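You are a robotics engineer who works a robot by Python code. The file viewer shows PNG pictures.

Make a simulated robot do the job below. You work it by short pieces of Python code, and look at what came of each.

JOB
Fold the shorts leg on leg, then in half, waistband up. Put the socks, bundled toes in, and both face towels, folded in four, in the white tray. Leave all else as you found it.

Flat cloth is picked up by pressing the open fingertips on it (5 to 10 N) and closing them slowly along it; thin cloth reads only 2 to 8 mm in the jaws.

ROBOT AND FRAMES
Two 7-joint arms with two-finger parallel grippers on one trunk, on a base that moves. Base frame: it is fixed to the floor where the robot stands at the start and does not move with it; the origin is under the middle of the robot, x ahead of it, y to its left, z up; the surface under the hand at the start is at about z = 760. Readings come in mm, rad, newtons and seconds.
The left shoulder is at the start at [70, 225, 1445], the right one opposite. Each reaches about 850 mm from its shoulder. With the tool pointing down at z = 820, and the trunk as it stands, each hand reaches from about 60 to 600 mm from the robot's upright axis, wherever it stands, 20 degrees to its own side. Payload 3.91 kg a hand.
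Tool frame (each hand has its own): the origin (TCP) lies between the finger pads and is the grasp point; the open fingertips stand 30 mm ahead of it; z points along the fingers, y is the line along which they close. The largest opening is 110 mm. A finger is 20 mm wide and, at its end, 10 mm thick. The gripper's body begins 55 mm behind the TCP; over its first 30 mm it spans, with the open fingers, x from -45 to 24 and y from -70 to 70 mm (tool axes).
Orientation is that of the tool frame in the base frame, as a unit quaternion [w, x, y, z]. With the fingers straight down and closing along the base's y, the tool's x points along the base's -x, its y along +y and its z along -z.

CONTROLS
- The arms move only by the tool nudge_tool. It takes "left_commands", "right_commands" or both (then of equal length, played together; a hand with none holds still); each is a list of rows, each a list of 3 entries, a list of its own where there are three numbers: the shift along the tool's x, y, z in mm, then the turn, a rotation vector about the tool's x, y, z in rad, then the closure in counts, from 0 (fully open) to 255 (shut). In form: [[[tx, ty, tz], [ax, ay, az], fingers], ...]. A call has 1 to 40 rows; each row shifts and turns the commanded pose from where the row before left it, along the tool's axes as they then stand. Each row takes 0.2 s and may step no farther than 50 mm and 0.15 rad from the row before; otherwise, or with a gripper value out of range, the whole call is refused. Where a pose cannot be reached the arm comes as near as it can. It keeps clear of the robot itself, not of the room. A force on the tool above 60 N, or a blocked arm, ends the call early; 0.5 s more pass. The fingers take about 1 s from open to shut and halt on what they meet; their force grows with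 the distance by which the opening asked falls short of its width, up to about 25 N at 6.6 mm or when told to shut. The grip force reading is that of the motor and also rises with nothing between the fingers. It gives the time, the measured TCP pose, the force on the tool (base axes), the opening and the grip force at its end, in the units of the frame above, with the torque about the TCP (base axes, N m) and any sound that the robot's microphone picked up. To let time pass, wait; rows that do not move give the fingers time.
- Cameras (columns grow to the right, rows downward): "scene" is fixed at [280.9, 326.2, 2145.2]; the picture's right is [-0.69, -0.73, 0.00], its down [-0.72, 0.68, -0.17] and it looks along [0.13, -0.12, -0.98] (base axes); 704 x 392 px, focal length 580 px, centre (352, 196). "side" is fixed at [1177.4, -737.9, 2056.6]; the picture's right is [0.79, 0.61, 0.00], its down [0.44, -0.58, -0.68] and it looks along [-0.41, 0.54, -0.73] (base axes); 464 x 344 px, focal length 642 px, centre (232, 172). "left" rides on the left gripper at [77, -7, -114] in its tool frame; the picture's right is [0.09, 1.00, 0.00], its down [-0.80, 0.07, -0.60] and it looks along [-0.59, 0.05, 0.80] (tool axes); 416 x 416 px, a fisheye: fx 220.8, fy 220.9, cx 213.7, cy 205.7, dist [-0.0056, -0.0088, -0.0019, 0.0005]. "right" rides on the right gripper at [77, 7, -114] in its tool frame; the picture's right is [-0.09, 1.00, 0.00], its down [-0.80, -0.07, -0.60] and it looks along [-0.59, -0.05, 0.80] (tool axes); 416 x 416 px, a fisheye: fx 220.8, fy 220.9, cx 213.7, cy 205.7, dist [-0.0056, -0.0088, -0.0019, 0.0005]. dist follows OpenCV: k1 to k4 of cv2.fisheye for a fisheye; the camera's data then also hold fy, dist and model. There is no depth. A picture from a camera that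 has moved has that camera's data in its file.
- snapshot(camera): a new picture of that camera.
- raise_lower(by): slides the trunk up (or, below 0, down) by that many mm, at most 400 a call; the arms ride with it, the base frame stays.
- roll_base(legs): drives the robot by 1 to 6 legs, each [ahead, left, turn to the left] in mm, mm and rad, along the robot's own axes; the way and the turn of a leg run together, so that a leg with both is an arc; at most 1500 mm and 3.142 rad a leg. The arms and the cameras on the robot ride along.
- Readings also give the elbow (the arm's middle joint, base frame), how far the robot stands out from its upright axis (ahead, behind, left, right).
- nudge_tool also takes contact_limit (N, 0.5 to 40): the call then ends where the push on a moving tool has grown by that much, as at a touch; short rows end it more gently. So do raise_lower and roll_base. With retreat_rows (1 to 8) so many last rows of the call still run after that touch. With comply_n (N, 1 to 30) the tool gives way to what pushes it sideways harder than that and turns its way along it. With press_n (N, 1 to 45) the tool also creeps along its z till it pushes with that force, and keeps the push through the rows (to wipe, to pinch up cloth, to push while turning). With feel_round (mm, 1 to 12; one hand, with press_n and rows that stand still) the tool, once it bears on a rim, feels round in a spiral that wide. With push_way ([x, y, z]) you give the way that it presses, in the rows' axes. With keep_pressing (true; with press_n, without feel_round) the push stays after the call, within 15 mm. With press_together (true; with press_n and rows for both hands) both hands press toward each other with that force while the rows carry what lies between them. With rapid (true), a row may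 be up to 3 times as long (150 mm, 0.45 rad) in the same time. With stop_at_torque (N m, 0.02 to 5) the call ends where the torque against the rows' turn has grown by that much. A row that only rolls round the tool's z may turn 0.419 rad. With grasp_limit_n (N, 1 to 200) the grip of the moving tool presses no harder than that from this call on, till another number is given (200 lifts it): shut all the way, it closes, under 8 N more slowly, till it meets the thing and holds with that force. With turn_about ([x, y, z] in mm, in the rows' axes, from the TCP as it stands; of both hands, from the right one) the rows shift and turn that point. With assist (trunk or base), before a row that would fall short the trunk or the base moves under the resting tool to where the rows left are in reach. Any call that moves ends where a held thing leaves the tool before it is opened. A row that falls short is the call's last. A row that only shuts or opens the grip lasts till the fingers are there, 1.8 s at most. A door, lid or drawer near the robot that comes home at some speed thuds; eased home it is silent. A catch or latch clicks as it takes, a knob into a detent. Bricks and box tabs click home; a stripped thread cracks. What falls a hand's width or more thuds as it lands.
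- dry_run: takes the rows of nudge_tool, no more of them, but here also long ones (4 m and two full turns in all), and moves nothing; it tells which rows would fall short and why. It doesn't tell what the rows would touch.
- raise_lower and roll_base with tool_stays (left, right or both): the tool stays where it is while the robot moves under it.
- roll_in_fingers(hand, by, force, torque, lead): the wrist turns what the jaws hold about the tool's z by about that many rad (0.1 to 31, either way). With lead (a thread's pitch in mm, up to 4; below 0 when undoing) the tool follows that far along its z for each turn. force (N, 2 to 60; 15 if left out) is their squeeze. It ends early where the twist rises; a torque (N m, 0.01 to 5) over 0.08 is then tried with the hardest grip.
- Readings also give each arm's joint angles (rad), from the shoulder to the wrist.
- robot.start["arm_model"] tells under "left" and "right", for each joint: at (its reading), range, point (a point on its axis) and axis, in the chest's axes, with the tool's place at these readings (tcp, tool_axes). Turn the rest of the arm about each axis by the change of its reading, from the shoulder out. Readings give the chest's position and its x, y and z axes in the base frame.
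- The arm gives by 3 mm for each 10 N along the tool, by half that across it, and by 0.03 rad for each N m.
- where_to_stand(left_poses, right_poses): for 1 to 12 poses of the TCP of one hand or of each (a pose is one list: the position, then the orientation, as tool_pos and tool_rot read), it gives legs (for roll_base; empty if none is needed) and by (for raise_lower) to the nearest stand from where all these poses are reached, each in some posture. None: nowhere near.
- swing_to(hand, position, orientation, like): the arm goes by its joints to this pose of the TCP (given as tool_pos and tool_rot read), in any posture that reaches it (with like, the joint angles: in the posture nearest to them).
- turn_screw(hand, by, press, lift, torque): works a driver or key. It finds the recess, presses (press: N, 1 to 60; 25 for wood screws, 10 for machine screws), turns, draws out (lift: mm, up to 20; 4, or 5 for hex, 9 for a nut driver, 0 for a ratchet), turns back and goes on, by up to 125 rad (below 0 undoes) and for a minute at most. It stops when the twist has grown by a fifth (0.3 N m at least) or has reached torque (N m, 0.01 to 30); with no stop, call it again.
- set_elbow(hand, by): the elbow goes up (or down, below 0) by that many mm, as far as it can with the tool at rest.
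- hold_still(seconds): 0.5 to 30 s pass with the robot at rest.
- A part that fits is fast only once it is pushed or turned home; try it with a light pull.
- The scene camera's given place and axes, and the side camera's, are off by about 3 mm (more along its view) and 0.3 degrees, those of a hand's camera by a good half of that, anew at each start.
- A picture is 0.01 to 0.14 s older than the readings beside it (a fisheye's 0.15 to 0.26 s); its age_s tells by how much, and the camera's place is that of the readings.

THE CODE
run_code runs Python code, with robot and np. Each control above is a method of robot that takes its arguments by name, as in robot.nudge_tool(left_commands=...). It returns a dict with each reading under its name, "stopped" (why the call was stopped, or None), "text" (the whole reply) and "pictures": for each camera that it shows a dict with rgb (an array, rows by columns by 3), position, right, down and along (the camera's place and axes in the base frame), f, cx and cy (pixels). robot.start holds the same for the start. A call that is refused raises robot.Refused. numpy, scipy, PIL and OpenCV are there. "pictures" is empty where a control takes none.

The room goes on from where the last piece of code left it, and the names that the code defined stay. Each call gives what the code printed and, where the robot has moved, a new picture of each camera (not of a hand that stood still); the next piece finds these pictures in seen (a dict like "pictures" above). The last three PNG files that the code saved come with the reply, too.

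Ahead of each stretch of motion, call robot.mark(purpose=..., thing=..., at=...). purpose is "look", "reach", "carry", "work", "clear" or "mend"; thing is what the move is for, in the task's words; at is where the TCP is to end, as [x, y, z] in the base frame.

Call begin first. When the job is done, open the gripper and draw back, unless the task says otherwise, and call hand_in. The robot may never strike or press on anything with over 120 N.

Request:
begin()

```text
The code runs in /workdir/runs/start0.
time_s: 0.0
left_tool_pos: [470.4, 380.9, 989.7]
left_tool_rot: [-0.001, -0.001, 1.0, 0.0]
left_wrist_force: [0.0, 0.0, 0.0]
left_moment: [0.0, 0.0, 0.0]
left_width: 110.0
left_gripper_force: 0.0
left_joint angles: [0.145, 0.061, 0.353, 1.552, 0.061, -1.707, -0.415]
left_elbow: [132.0, 250.0, 1152.0]
right_tool_pos: [427.3, -118.7, 965.2]
right_tool_rot: [-0.001, 0.002, 1.0, 0.0]
right_wrist_force: [0.0, 0.0, 0.0]
right_moment: [0.0, 0.0, 0.0]
right_width: 110.0
right_gripper_force: 0.0
right_joint angles: [-0.035, 0.009, -0.286, 1.696, -0.012, -1.658, 0.302]
right_elbow: [79.0, -222.0, 1144.0]
trunk travel left (down, up): [-940.0, 0.0]
robot x, y, heading: [4.0, 3.0, -0.003]
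stands out: [520.0, 260.0, 450.0, 280.0]
chest position: [4.4, 1.2, 1444.8]
chest axes: [[1.0, 0.0, -0.003], [0.0, 1.0, -0.0008], [0.003, 0.0008, 1.0]]
at 0 s; pictures: scene, right, left, side
```

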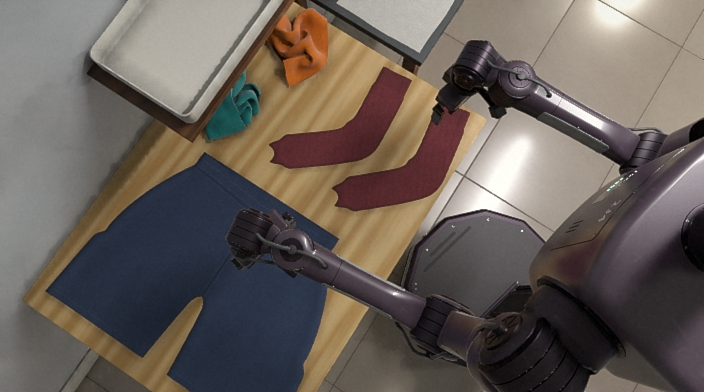

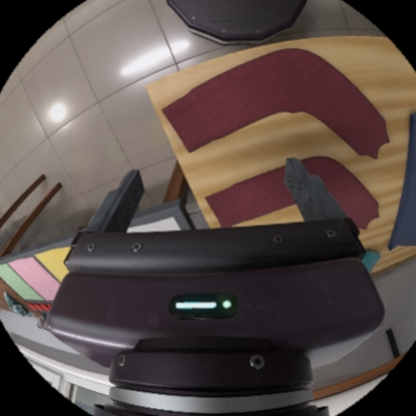

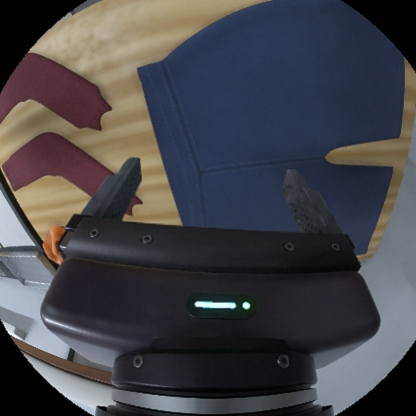

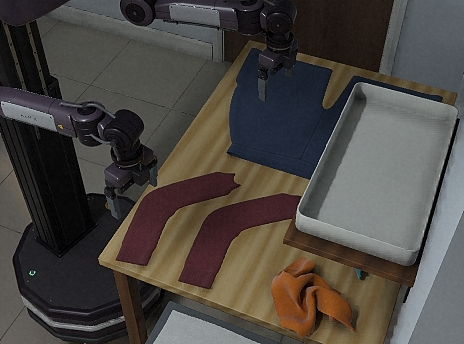

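```python
import cv2, json
from PIL import Image
print(robot.start.keys())
print(robot.start['text'])
print(robot.start['arm_model'])
P=robot.start['pictures']
for k,v in P.items():
    print(k,{a:(b if a!='rgb' else b.shape) for a,b in v.items()})
def up(p,name,s=2,box=None):
    im=p['rgb']
    if box: im=im[box[1]:box[3],box[0]:box[2]]
    im=cv2.resize(im,None,fx=s,fy=s,interpolation=cv2.INTER_CUBIC)
    Image.fromarray(im).save(name)
up(P['scene'],'a.png',2.5); up(P['side'],'b.png',3)
```

```text
dict_keys(['stopped', 'text', 'time_s', 'left_tool_pos', 'left_tool_rot', 'left_wrist_force', 'left_moment', 'left_width', 'left_gripper_force', 'left_joint angles', 'left_elbow', 'right_tool_pos', 'right_tool_rot', 'right_wrist_force', 'right_moment', 'right_width', 'right_gripper_force', 'right_joint angles', 'right_elbow', 'trunk travel left (down, up)', 'robot x, y, heading', 'stands out', 'chest position', 'chest axes', 'pictures', 'arm_model'])
time_s: 0.0
left_tool_pos: [470.4, 380.9, 989.7]
left_tool_rot: [-0.001, -0.001, 1.0, 0.0]
left_wrist_force: [0.0, 0.0, 0.0]
left_moment: [0.0, 0.0, 0.0]
left_width: 110.0
left_gripper_force: 0.0
left_joint angles: [0.145, 0.061, 0.353, 1.552, 0.061, -1.707, -0.415]
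left_elbow: [132.0, 250.0, 1152.0]
right_tool_pos: [427.3, -118.7, 965.2]
right_tool_rot: [-0.001, 0.002, 1.0, 0.0]
right_wrist_force: [0.0, 0.0, 0.0]
right_moment: [0.0, 0.0, 0.0]
right_width: 110.0
right_gripper_force: 0.0
right_joint angles: [-0.035, 0.009, -0.286, 1.696, -0.012, -1.658, 0.302]
right_elbow: [79.0, -222.0, 1144.0]
trunk travel left (down, up): [-940.0, 0.0]
robot x, y, heading: [4.0, 3.0, -0.003]
stands out: [520.0, 260.0, 450.0, 280.0]
chest position: [4.4, 1.2, 1444.8]
chest axes: [[1.0, 0.0, -0.003], [0.0, 1.0, -0.0008], [0.003, 0.0008, 1.0]]
{'left': {'at': [0.14556, 0.06196, 0.35221, 1.5509, 0.06039, -1.70711, -0.41591], 'range': [[-1.15192, 2.96706], [-0.40143, 2.56563], [-2.56563, 2.56563], [0.03491, 2.51327], [-1.46608, 1.46608], [-2.00713, 2.00713], [-3.00197, 3.00197]], 'point': [[65.6, 153.8, 0.5], [65.6, 223.8, 0.6], [78.9, 229.5, -88.3], [128.5, 249.5, -292.3], [395.5, 349.1, -272.0], [463.4, 379.2, -261.5], [463.7, 379.2, -316.5]], 'axis': [[0.0, -1.0, -0.0008], [0.989, -0.0001, 0.1481], [-0.1478, -0.0627, 0.987], [0.3498, -0.9368, -0.0071], [-0.1293, -0.0558, 0.99], [0.4051, -0.9143, 0.0014], [-0.0052, -0.0008, 1.0]], 'slides': [False, False, False, False, False, False, False], 'tcp': [464.3, 379.3, -451.5], 'tool_axes': [[-1.0, -0.0012, -0.0052], [-0.0012, 1.0, 0.0008], [0.0052, 0.0008, -1.0]]}, 'right': {'at': [-0.03543, 0.0089, -0.28536, 1.69629, -0.01309, -1.65754, 0.30124], 'range': [[-1.15192, 2.96706], [-0.40143, 2.56563], [-2.56563, 2.56563], [0.03491, 2.51327], [-1.46608, 1.46608], [-2.00713, 2.00713], [-3.00197, 3.00197]], 'point': [[65.6, -156.2, 0.3], [65.6, -226.2, 0.2], [62.7, -226.9, -89.7], [75.1, -223.0, -300.3], [349.1, -142.5, -294.0], [420.5, -120.5, -287.1], [420.8, -120.5, -342.1]], 'axis': [[0.0, -1.0, -0.0008], [-0.9995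, 0.0, 0.0325], [-0.0325, -0.0081, -0.9994], [0.2817, -0.9595, -0.0014], [0.0879, 0.0272, -0.9958], [0.2941, -0.9558, -0.0002], [0.0051, 0.0017, -1.0]], 'slides': [False, False, False, False, False, False, False], 'tcp': [421.5, -120.2, -477.1], 'tool_axes': [[-1.0, 0.0028, -0.0051], [0.0028, 1.0, 0.0017], [0.0051, 0.0017, -1.0]]}}
scene {'position': array([ 280.9,  326.2, 2145.2]), 'right': array([-0.6862, -0.7274,  0.    ]), 'down': array([-0.7165,  0.6759, -0.1727]), 'along': array([ 0.1257, -0.1185, -0.985 ]), 'f': 579.5, 'cx': 352.0, 'cy': 196.0, 'age_s': 0.045, 'rgb': (392, 704, 3)}
right {'position': array([ 349.9, -110.9, 1079.7]), 'right': array([9.170e-02, 9.958e-01, 6.000e-04]), 'down': array([ 0.8012, -0.0741,  0.5939]), 'along': array([ 0.5914, -0.054 , -0.8046]), 'f': 220.8, 'cx': 213.7, 'cy': 205.7, 'fy': 220.9, 'dist': array([-0.0056, -0.0088, -0.0019,  0.0005]), 'model': 'fisheye', 'age_s': 0.188, 'rgb': (416, 416, 3)}
left {'position': array([ 392.1,  373.8, 1105.5]), 'right': array([-8.840e-02,  9.961e-01, -3.000e-04]), 'down': array([0.8013, 0.0713, 0.594 ]), 'along': array([ 0.5917,  0.0523, -0.8045]), 'f': 220.8, 'cx': 213.7, 'cy': 205.7, 'fy': 220.9, 'dist': array([-0.0056, -0.0088, -0.0019,  0.0005]), 'model': 'fisheye', 'age_s': 0.172, 'rgb': (416, 416, 3)}
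side {'position': array([1177.4, -737.9, 2056.6]), 'right': array([0.7944, 0.6074, 0.    ]), 'down': array([ 0.4441, -0.5808, -0.6822]), 'along': array([-0.4144,  0.542 , -0.7311]), 'f': 641.9, 'cx': 232.0, 'cy': 172.0, 'age_s': 0.085, 'rgb': (344, 464, 3)}
at 0 s; pictures: a.png, b.png
```

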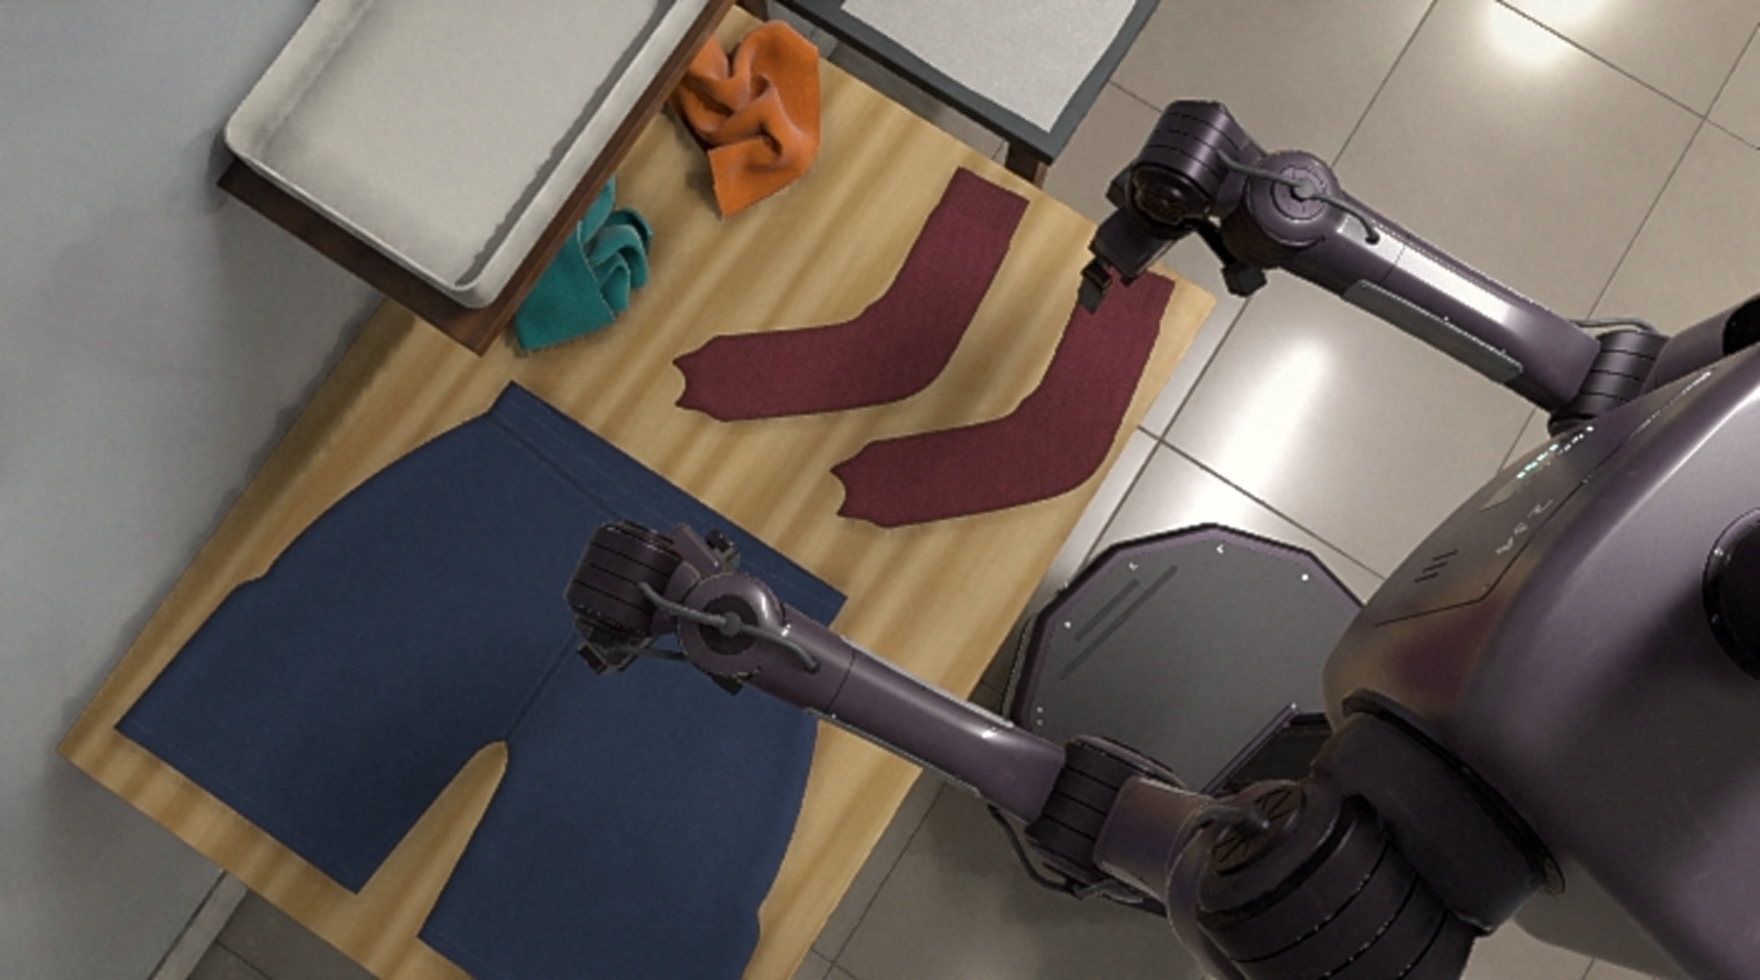

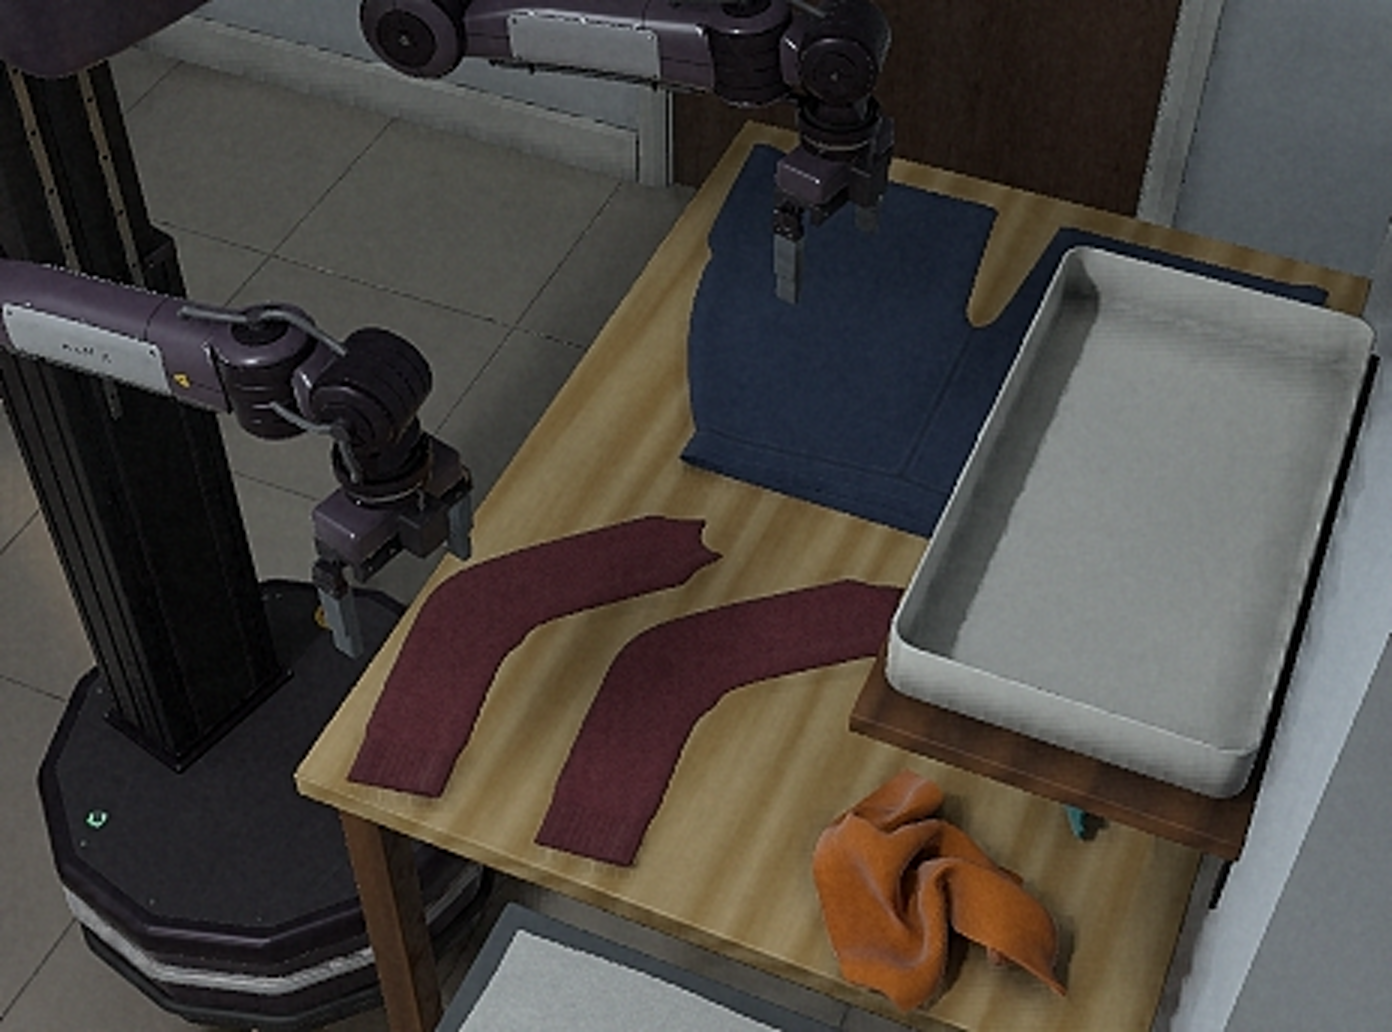

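```python
from scipy.spatial.transform import Rotation as Rot, Slerp
def proj(p,X):
    X=np.asarray(X,float); d=X-p['position']
    x=d@p['right']; y=d@p['down']; z=d@p['along']
    if p.get('model')=='fisheye':
        r=np.hypot(x,y); th=np.arctan2(r,z); k=p['dist']
        td=th*(1+k[0]*th**2+k[1]*th**4+k[2]*th**6+k[3]*th**8)
        s=td/np.maximum(r,1e-9)
        return np.stack([p['cx']+p['f']*x*s,p['cy']+p['fy']*y*s],-1)
    return np.stack([p['cx']+p['f']*x/z,p['cy']+p['f']*y/z],-1)
def ray(p,u,v):
    a=(u-p['cx'])/p['f']; b=(v-p['cy'])/p.get('fy',p['f'])
    if p.get('model')=='fisheye':
        td=np.hypot(a,b); th=td; k=p['dist']
        for _ in range(20): th=td/(1+k[0]*th**2+k[1]*th**4+k[2]*th**6+k[3]*th**8)
        d=np.sin(th)*(a*p['right']+b*p['down'])/max(td,1e-9)+np.cos(th)*p['along']
    else: d=a*p['right']+b*p['down']+p['along']
    return d/np.linalg.norm(d)
def onz(p,u,v,z=760):
    d=ray(p,u,v); return p['position']+d*(z-p['position'][2])/d[2]
def tri(*obs):
    A=np.zeros((3,3)); b=np.zeros(3); rs=[]
    for p,u,v in obs:
        d=ray(p,u,v); M=np.eye(3)-np.outer(d,d); A+=M; b+=M@p['position']; rs.append((M,p['position']))
    X=np.linalg.solve(A,b); return X.round(1),[round(float(np.linalg.norm(M@(X-c))),1) for M,c in rs]
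def ortho(p,name,xr=(180,900),yr=(-300,820),z=760,s=1.4,grid=50,gain=1.0,pts=None):
    # picture: up=+x, left=+y
    xs=np.arange(xr[1],xr[0],-1/s); ys=np.arange(yr[1],yr[0],-1/s)
    Y,X=np.meshgrid(ys,xs); uv=proj(p,np.stack([X,Y,np.full_like(X,z)],-1)).astype(np.float32)
    im=cv2.remap(p['rgb'],uv[...,0],uv[...,1],cv2.INTER_CUBIC)
    im=np.clip(im.astype(float)*gain,0,255).astype(np.uint8)
    if grid:
        ov=im.copy()
        for x in range(int(np.ceil(xr[0]/grid))*grid,int(xr[1])+1,grid):
            r=int(round((xr[1]-x)*s)); cv2.line(ov,(0,r),(im.shape[1],r),(255,255,255),1)
        for y in range(int(np.ceil(yr[0]/grid))*grid,int(yr[1])+1,grid):
            c=int(round((yr[1]-y)*s)); cv2.line(ov,(c,0),(c,im.shape[0]),(255,255,255),1)
        im=cv2.addWeighted(ov,0.22,im,0.78,0)
        for x in range(int(np.ceil(xr[0]/grid))*grid,int(xr[1])+1,grid):
            cv2.putText(im,str(x),(2,int((xr[1]-x)*s)-2),0,0.42,(255,255,0),1)
        for y in range(int(np.ceil(yr[0]/grid))*grid,int(yr[1])+1,grid):
            cv2.putText(im,str(y),(int((yr[1]-y)*s)+2,12),0,0.42,(255,255,0),1)
    if pts is not None:
        for q in pts: cv2.circle(im,(int((yr[1]-q[1])*s),int((xr[1]-q[0])*s)),3,(255,0,255),-1)
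    if name: Image.fromarray(im).save(name)
    return im
ortho(P['scene'],'a.png',xr=(150,950),yr=(-350,850),gain=1.2); ortho(P['side'],'b.png',xr=(150,950),yr=(-350,850),gain=1.5)
S=P['scene'];D=P['side']
print('table corner',tri((S,1216/2.5,297/2.5),(D,297/3,772/3)))
print('sock cuff',tri((S,1028/2.5,203/2.5),(D,535/3,843/3)),tri((S,958/2.5,167/2.5),(D,632/3,866/3)))
print('waist',tri((S,846/2.5,598/2.5),(D,681/3,458/3)))
print('crotch',tri((S,502/2.5,741/2.5),(D,980/3,326/3)))
print('tray',tri((S,470/2.5,295/2.5),(D,1075/3,249/3)),tri((S,226/2.5,135/2.5),(D,1372/3,325/3)))
```

```text
table corner (array([ 368.7, -210.3,  777.9]), [0.4, 0.4])
sock cuff (array([ 565. , -144.3,  776.6]), [0.4, 0.4]) (array([ 639.7, -117.6,  781.2]), [0.9, 0.9])
waist (array([400.9, 256.1, 784.2]), [0.8, 0.8])
crotch (array([523.8, 579.3, 786.2]), [1.4, 1.4])
tray (array([ 717.1,  324.1, 1143.3]), [2.9, 2.9]) (array([ 930. ,  374.2, 1147. ]), [2.1, 2.1])
at 0 s; pictures: a.png, b.png
```

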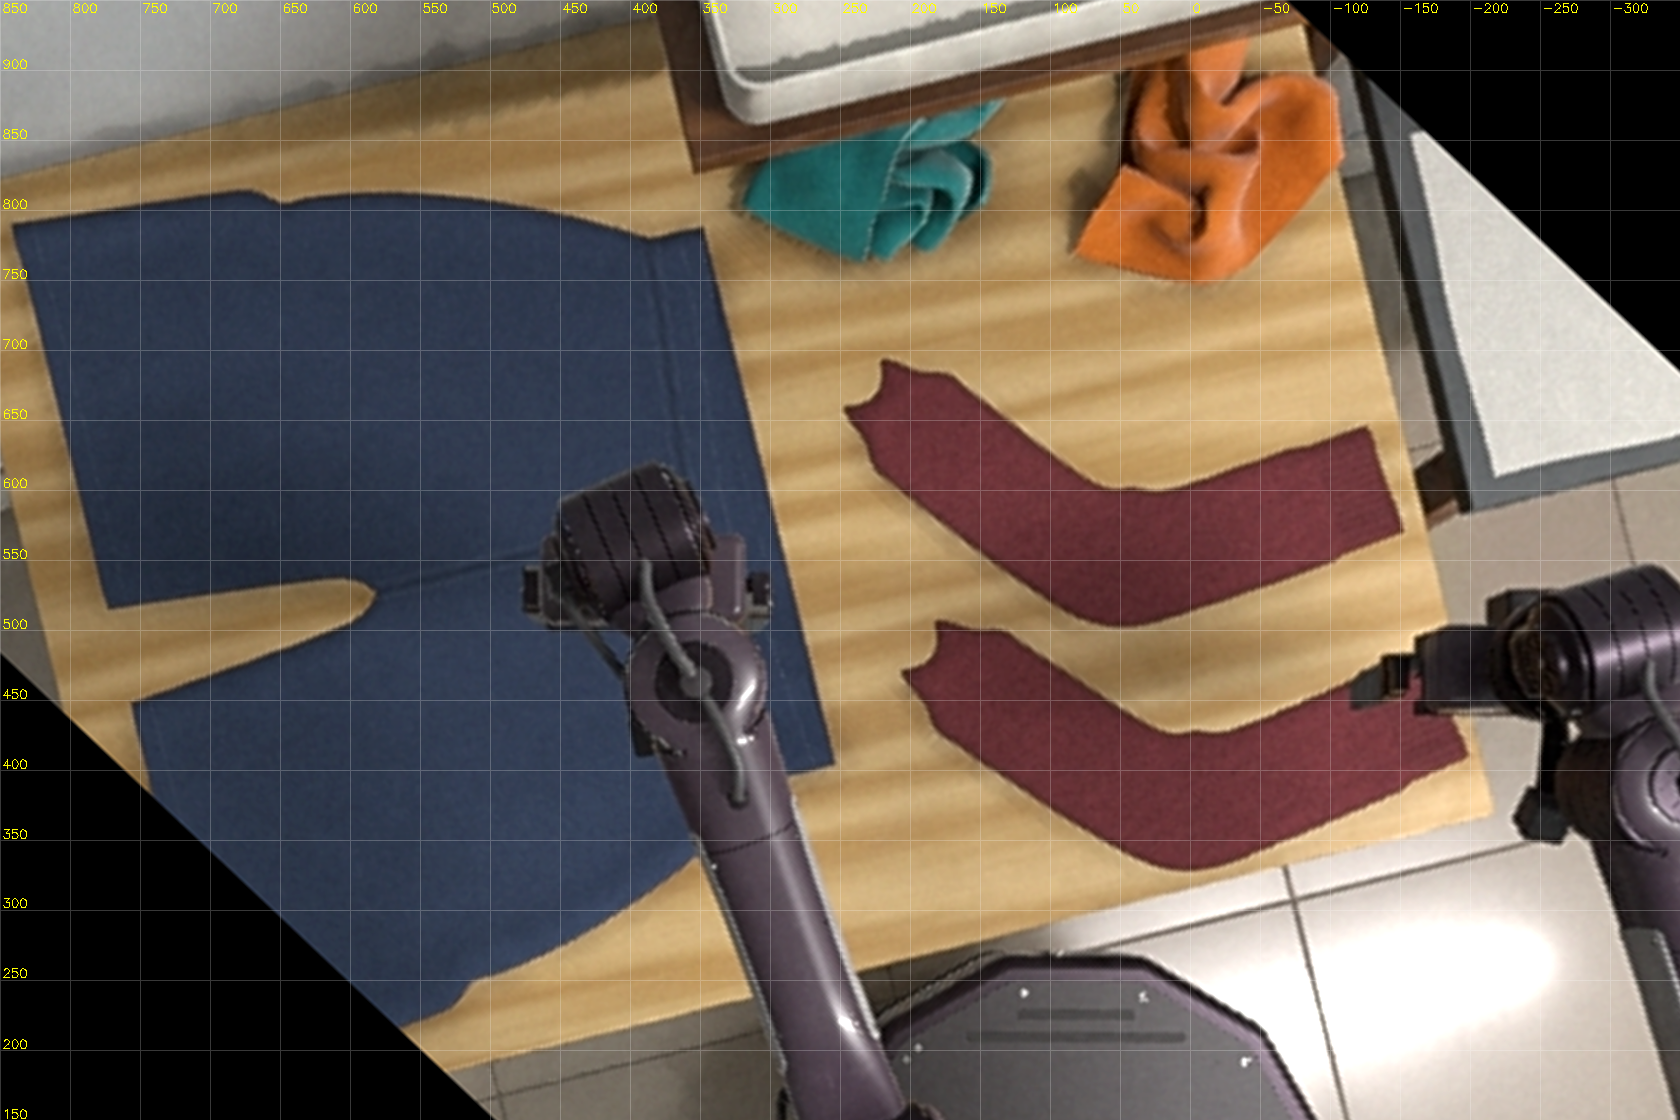

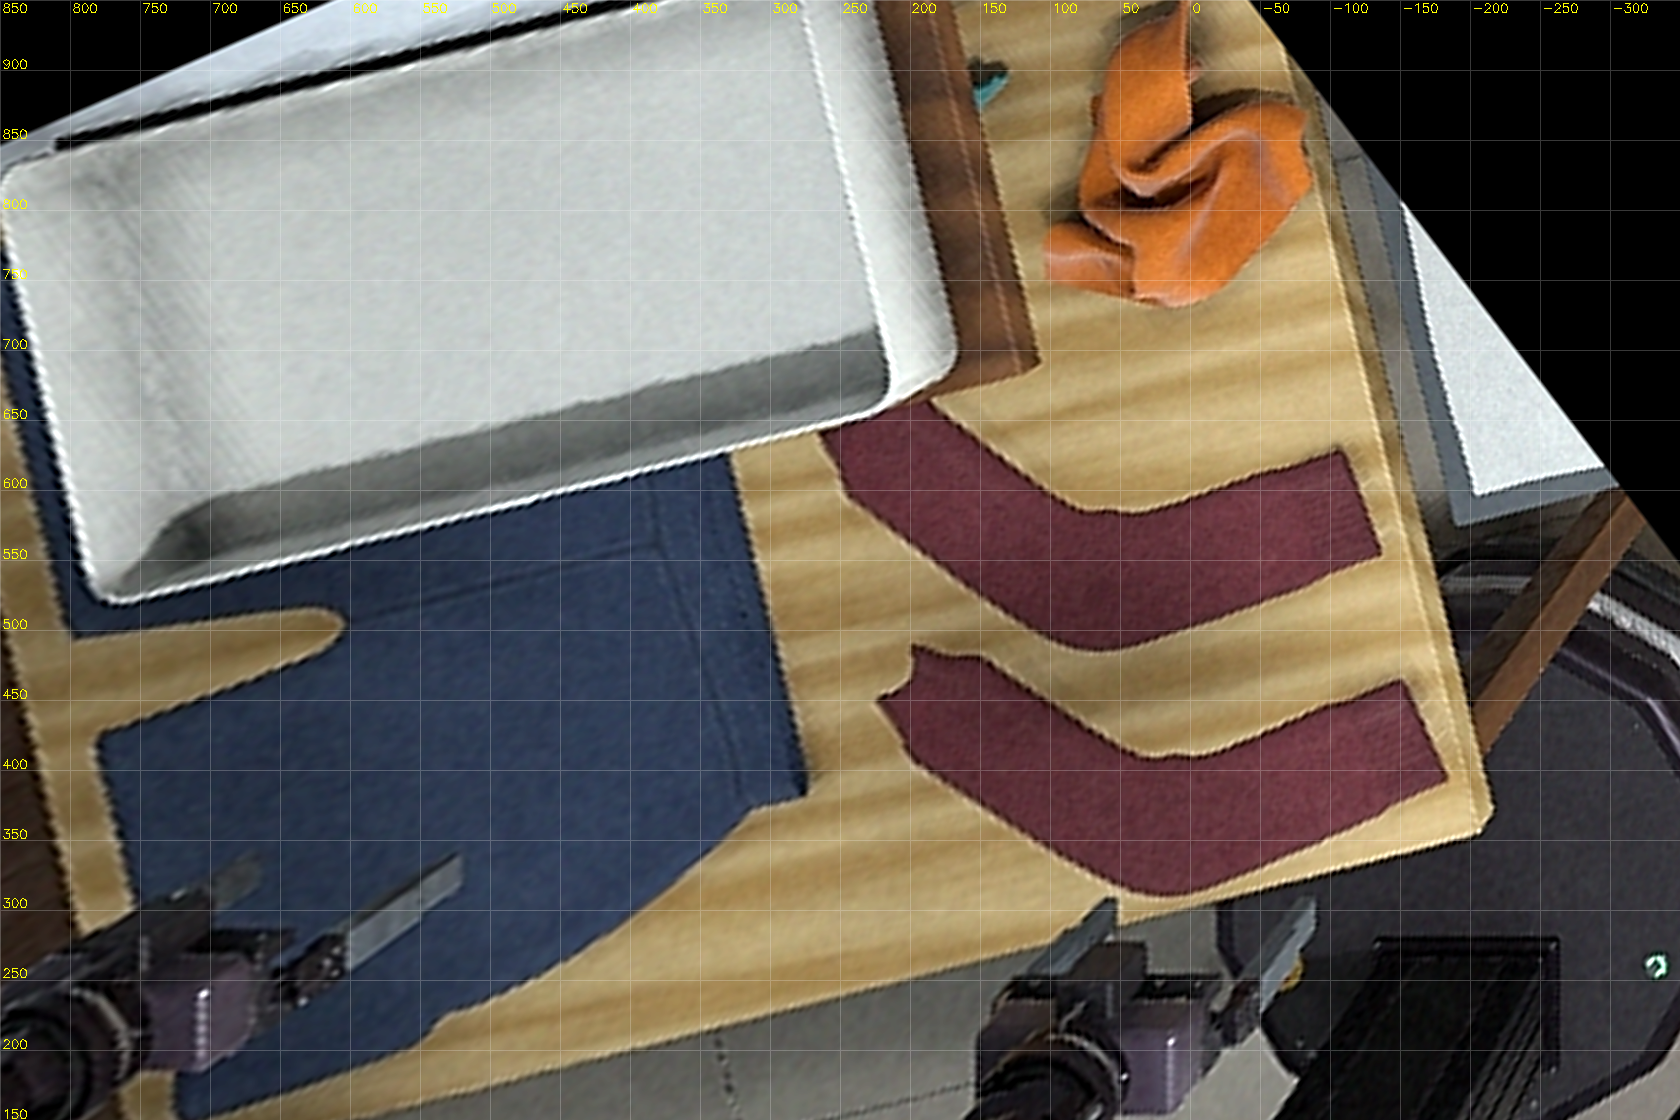

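```python
def snap(cam,n=1):
    ps=[robot.snapshot(camera=cam)['pictures'][cam] for _ in range(n)]
    p=dict(ps[-1]); 
    if n>1: p['rgb']=np.mean([q['rgb'].astype(float) for q in ps],0).round().astype(np.uint8)
    return p
S=snap('scene',4);D=snap('side',4);Lc=snap('left',3);Rc=snap('right',3)
up(Lc,'a.png',3); up(Rc,'b.png',3)
a=ortho(Rc,None,xr=(250,800),yr=(-300,350),z=775,s=1.3); b=ortho(S,None,xr=(250,800),yr=(-300,350),z=775,s=1.3)
Image.fromarray(np.hstack([a,b])).save('c.png')
```

```text
at 0 s; pictures: a.png, b.png, c.png
```

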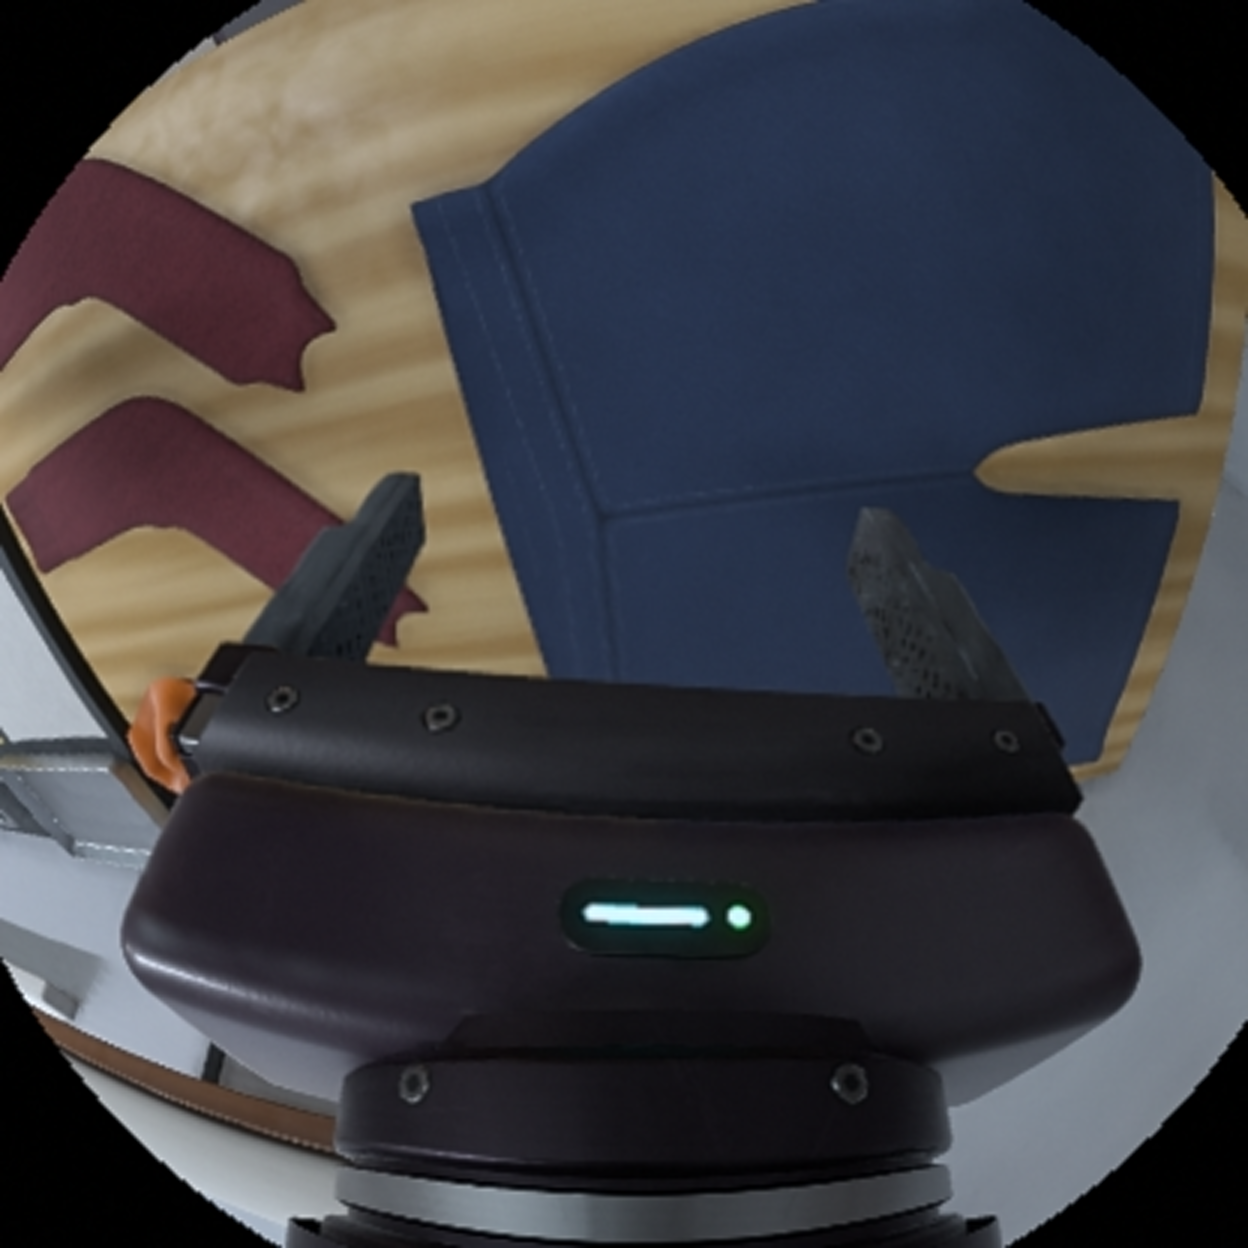

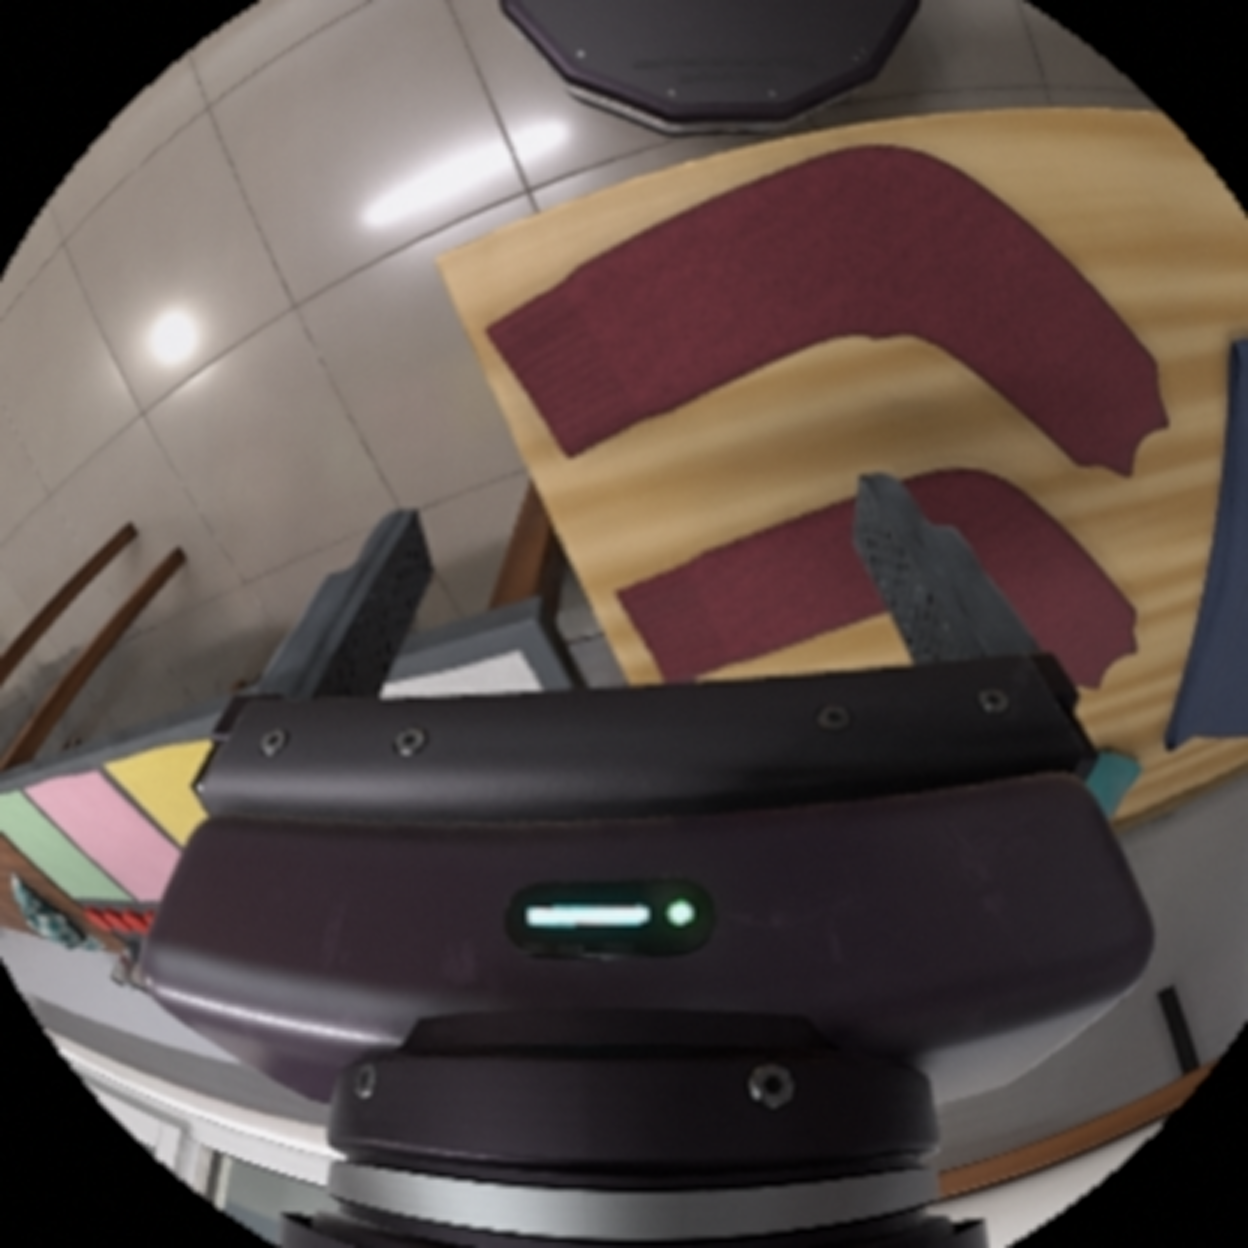

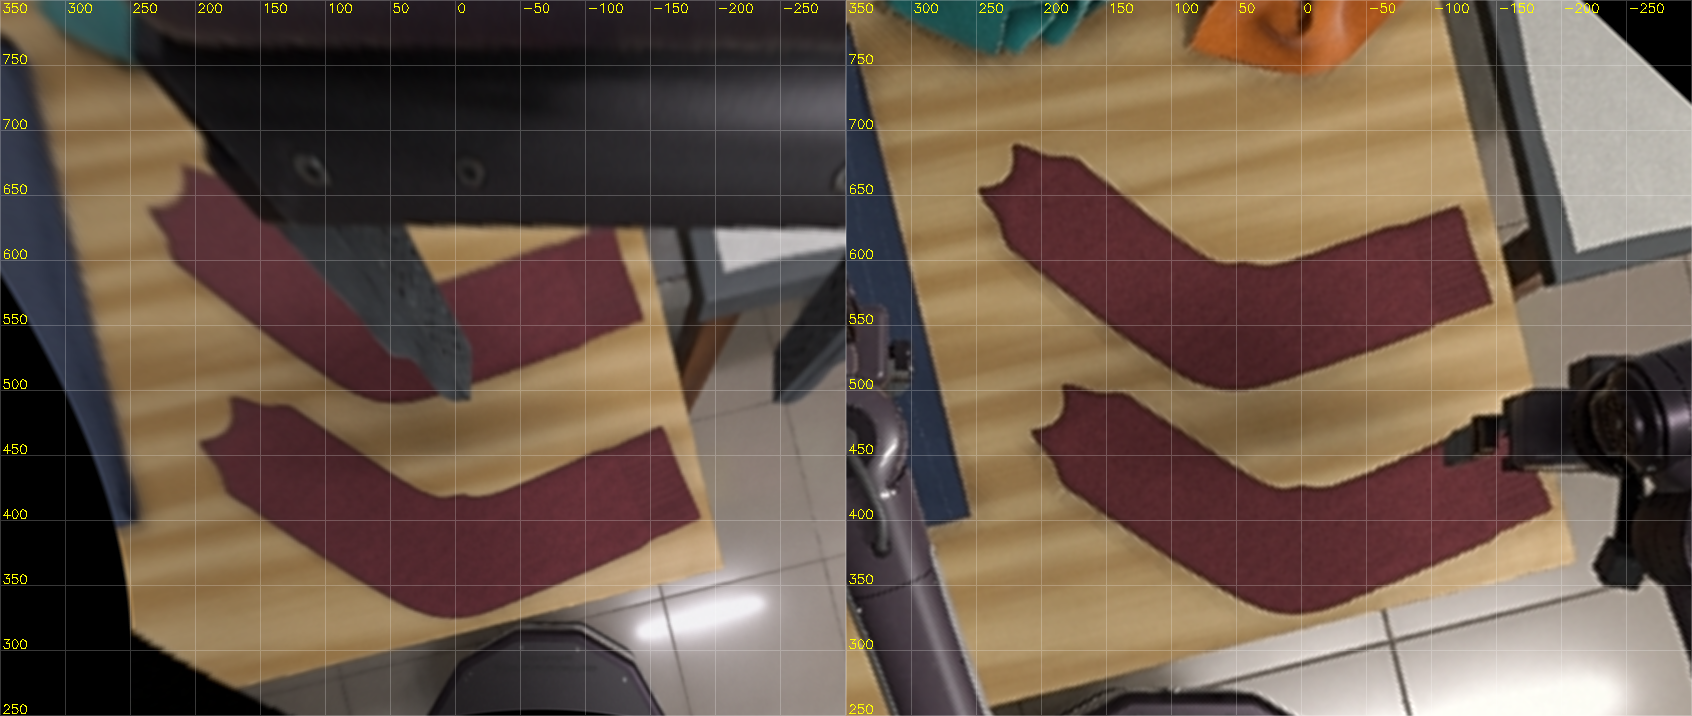

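```python
from scipy.optimize import least_squares
obs=[
 dict(S=(1216,297),D=(297,772),R=(439,260)),
 dict(S=(1175,282),D=(347,780),R=(486,329)),
 dict(D=(441,797),R=(570,458)),
 dict(S=(1028,203),D=(535,843),R=(616,593),L=(7,497)),
 dict(S=(958,167),D=(632,866),L=(45,573)),
 dict(S=(836,515),D=(703,520),R=(1168,425),L=(336,328)),
 dict(S=(830,470),D=(722,557),R=(1131,477),L=(303,391)),
 dict(S=(675,404),R=(1137,650),L=(429,609)),
 dict(S=(672,360),R=(1100,687),L=(396,646)),
 dict(S=(846,598),D=(681,458),L=(412,204)),
 dict(S=(512,380),R=(1168,748)),
 dict(S=(502,741),D=(980,326),L=(975,472)),
 dict(S=(418,937),D=(996,209),L=(1197,413)),
 dict(S=(358,893),D=(1062,228),L=(1178,502)),
 dict(S=(116,727),D=(1328,290),L=(1100,760))]
cams=dict(S=S,D=D,L=Lc,R=Rc); sc=dict(S=2.5,D=3,L=3,R=3)
def adj(p,v):
    q=dict(p); r=Rot.from_rotvec(v[:3]); 
    for k in('right','down','along'): q[k]=r.apply(p[k])
    q['position']=p['position']+v[3:]; return q
X0=np.array([tri(*[(cams[k],u/sc[k],v/sc[k]) for k,(u,v) in o.items()])[0] for o in obs])
def res(x):
    cs={k:adj(cams[k],x[6*i:6*i+6]) for i,k in enumerate('SDLR')}
    z0=x[24]; X=x[25:].reshape(-1,3); r=[]
    for j,o in enumerate(obs):
        for k,uv in o.items(): r+=list((proj(cs[k],X[j])-np.array(uv)/sc[k])/0.6)
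        r.append((X[j,2]-z0-(0 if j==0 else 3 if j<9 else 6))/1.5)
    for i,k in enumerate('SDLR'):
        f=1 if i<2 else .6
        r+=list(x[6*i:6*i+3]/(0.004*f)); r+=list(x[6*i+3:6*i+6]/(3*f))
    return np.array(r)
o=least_squares(res,np.r_[np.zeros(24),765,X0.ravel()],loss='soft_l1',x_scale='jac')
np.set_printoptions(suppress=True,precision=4,linewidth=150)
print(o.cost,o.x[:24].reshape(4,6),o.x[24]); print(o.x[25:].reshape(-1,3).round(1))
CORR={'scene':o.x[:6],'side':o.x[6:12]}
```

```text
19.82309706606196 [[ 0.0035  0.0028  0.0032 -1.8114  0.1262  0.8767]
 [-0.0036 -0.0028  0.0003  0.9015  0.2478 -2.4174]
 [ 0.     -0.0002 -0.0059  0.8032  0.0712 -0.1475]
 [-0.0008  0.001   0.001  -0.5048 -0.2068  0.5451]] 759.0636856004694
[[ 365.5 -210.1  759.2]
 [ 404.3 -191.7  761.7]
 [ 477.3 -159.5  762.7]
 [ 564.9 -144.8  761.2]
 [ 639.4 -117.1  763.4]
 [ 463.5  212.2  761.8]
 [ 500.7  186.8  761.6]
 [ 651.4  253.6  761.3]
 [ 685.6  225.9  762. ]
 [ 397.5  259.7  765.1]
 [ 778.   354.4  766.4]
 [ 519.9  588.2  764.1]
 [ 438.1  760.   765.1]
 [ 507.1  775.7  764.6]
 [ 777.3  846.2  766.4]]
at 0 s; pictures: none, as the robot has not moved
```

```python
def snapc(cam,n=3):
    p=snap(cam,n); return adj(p,CORR[cam]) if cam in CORR else p
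S=adj(cams['S'],CORR['scene']); D=adj(cams['D'],CORR['side'])
c0=onz(S,1216/2.5,297/2.5); c1=onz(S,795/2.5,978/2.5); c2=onz(S,58/2.5,750/2.5); c3=onz(D,750/3,122/3); c4=onz(D,1370/3,280/3);c5=onz(S,740/2.5,10/2.5)
print(c0,c1,c2,c3,c4,c5, np.degrees(np.arctan2(c0[0]-c1[0],c1[1]-c0[1])),np.degrees(np.arctan2(c0[0]-c3[0],c3[1]-c0[1])))
TH=np.radians(13.8); O=np.array([365.5,-210,0.]); RT=Rot.from_euler('z',TH)
def W(a,l=None,z=None):
    v=np.asarray(a,float) if l is None else np.array([a,l,z],float)
    return RT.apply(v.reshape(-1,3)).reshape(v.shape)+O
def T(X):
    X=np.asarray(X,float); return RT.inv().apply((X-O).reshape(-1,3)).reshape(X.shape)
def top(p,name=None,ar=(-50,680),lr=(-60,1160),z=762,s=1.35,grid=50,gain=1.2,pts=None):
    xs=ar[1]-(np.arange(int((ar[1]-ar[0])*s))+.5)/s; ys=lr[1]-(np.arange(int((lr[1]-lr[0])*s))+.5)/s
    Y,X=np.meshgrid(ys,xs); uv=(proj(p,W(np.stack([X,Y,np.full_like(X,z)],-1)))-.5).astype(np.float32)
    im=cv2.remap(p['rgb'],uv[...,0],uv[...,1],cv2.INTER_CUBIC)
    im=np.clip(im.astype(float)*gain,0,255).astype(np.uint8)
    if grid:
        ov=im.copy(); gx=range(int(np.ceil(ar[0]/grid))*grid,int(ar[1])+1,grid); gy=range(int(np.ceil(lr[0]/grid))*grid,int(lr[1])+1,grid)
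        for x in gx: r=int(round((ar[1]-x)*s)); cv2.line(ov,(0,r),(im.shape[1],r),(255,255,255),1)
        for y in gy: c=int(round((lr[1]-y)*s)); cv2.line(ov,(c,0),(c,im.shape[0]),(255,255,255),1)
        im=cv2.addWeighted(ov,0.2,im,0.8,0)
        for x in gx: cv2.putText(im,str(x),(2,int((ar[1]-x)*s)-2),0,0.42,(255,255,0),1)
        for y in gy: cv2.putText(im,str(y),(int((lr[1]-y)*s)+2,12),0,0.42,(255,255,0),1)
    if pts is not None:
        for q in pts: cv2.circle(im,(int((lr[1]-q[1])*s),int((ar[1]-q[0])*s)),3,(255,0,255),-1)
    if name: Image.fromarray(im).save(name)
    return im
top(S,'a.png'); top(D,'b.png',gain=1.5)
print(T(np.array([c0,c1,c2,c3,c4,c5])).round())
print(T(o.x[25:].reshape(-1,3)).round())
for n,ob in dict(trayNL=[(S,470/2.5,295/2.5),(D,1075/3,249/3)],trayFL=[(S,226/2.5,135/2.5),(D,1372/3,325/3)]).items():
    X,e=tri(*ob); print(n,X,T(X),e)
for z in (1060,1080,1100):
    print(z,'shelf',T(onz(S,481/2.5,355/2.5,z)).round(),T(onz(S,218/2.5,184/2.5,z)).round(),T(onz(D,851/3,714/3,z)).round(),T(onz(D,1240/3,845/3,z)).round())
print('robot',T([4,3,0]))
```

```text
[ 366.2228 -211.3209  760.    ] [174.3604 532.693  760.    ] [800.8324 899.9061 760.    ] [131.344  730.9715 760.    ] [802.0212 899.1375 760.    ] [916.6278 -72.4698 760.    ] 14.460099768778097 13.996500305027668
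[[  0.  -1. 760.]
 [ -8. 767. 760.]
 [688. 974. 760.]
 [ -3. 970. 760.]
 [688. 973. 760.]
 [568.   2. 760.]]
[[ -0.  -0. 759.]
 [ 42.   8. 762.]
 [121.  22. 763.]
 [209.  16. 761.]
 [288.  25. 763.]
 [196. 387. 762.]
 [226. 353. 762.]
 [388. 382. 761.]
 [415. 347. 762.]
 [143. 449. 765.]
 [535. 450. 766.]
 [340. 738. 764.]
 [302. 925. 765.]
 [373. 923. 765.]
 [652. 927. 766.]]
trayNL [ 717.6  328.7 1129.7] [ 470.4344  439.1624 1129.7   ] [2.1, 2.1]
trayFL [ 932.1  379.9 1133.8] [ 690.9556  437.7191 1133.8   ] [0.8, 0.8]
1060 shelf [ 462.  466. 1060.] [ 717.  466. 1060.] [ 456.   17. 1060.] [ 707.   19. 1060.]
1080 shelf [ 454.  467. 1080.] [ 705.  467. 1080.] [ 460.    3. 1080.] [ 706.    4. 1080.]
1100 shelf [ 447.  469. 1100.] [ 693.  469. 1100.] [ 464.  -12. 1100.] [ 705.  -10. 1100.]
robot [-300.2574  293.0814    0.    ]
at 0 s; pictures: a.png, b.png
```

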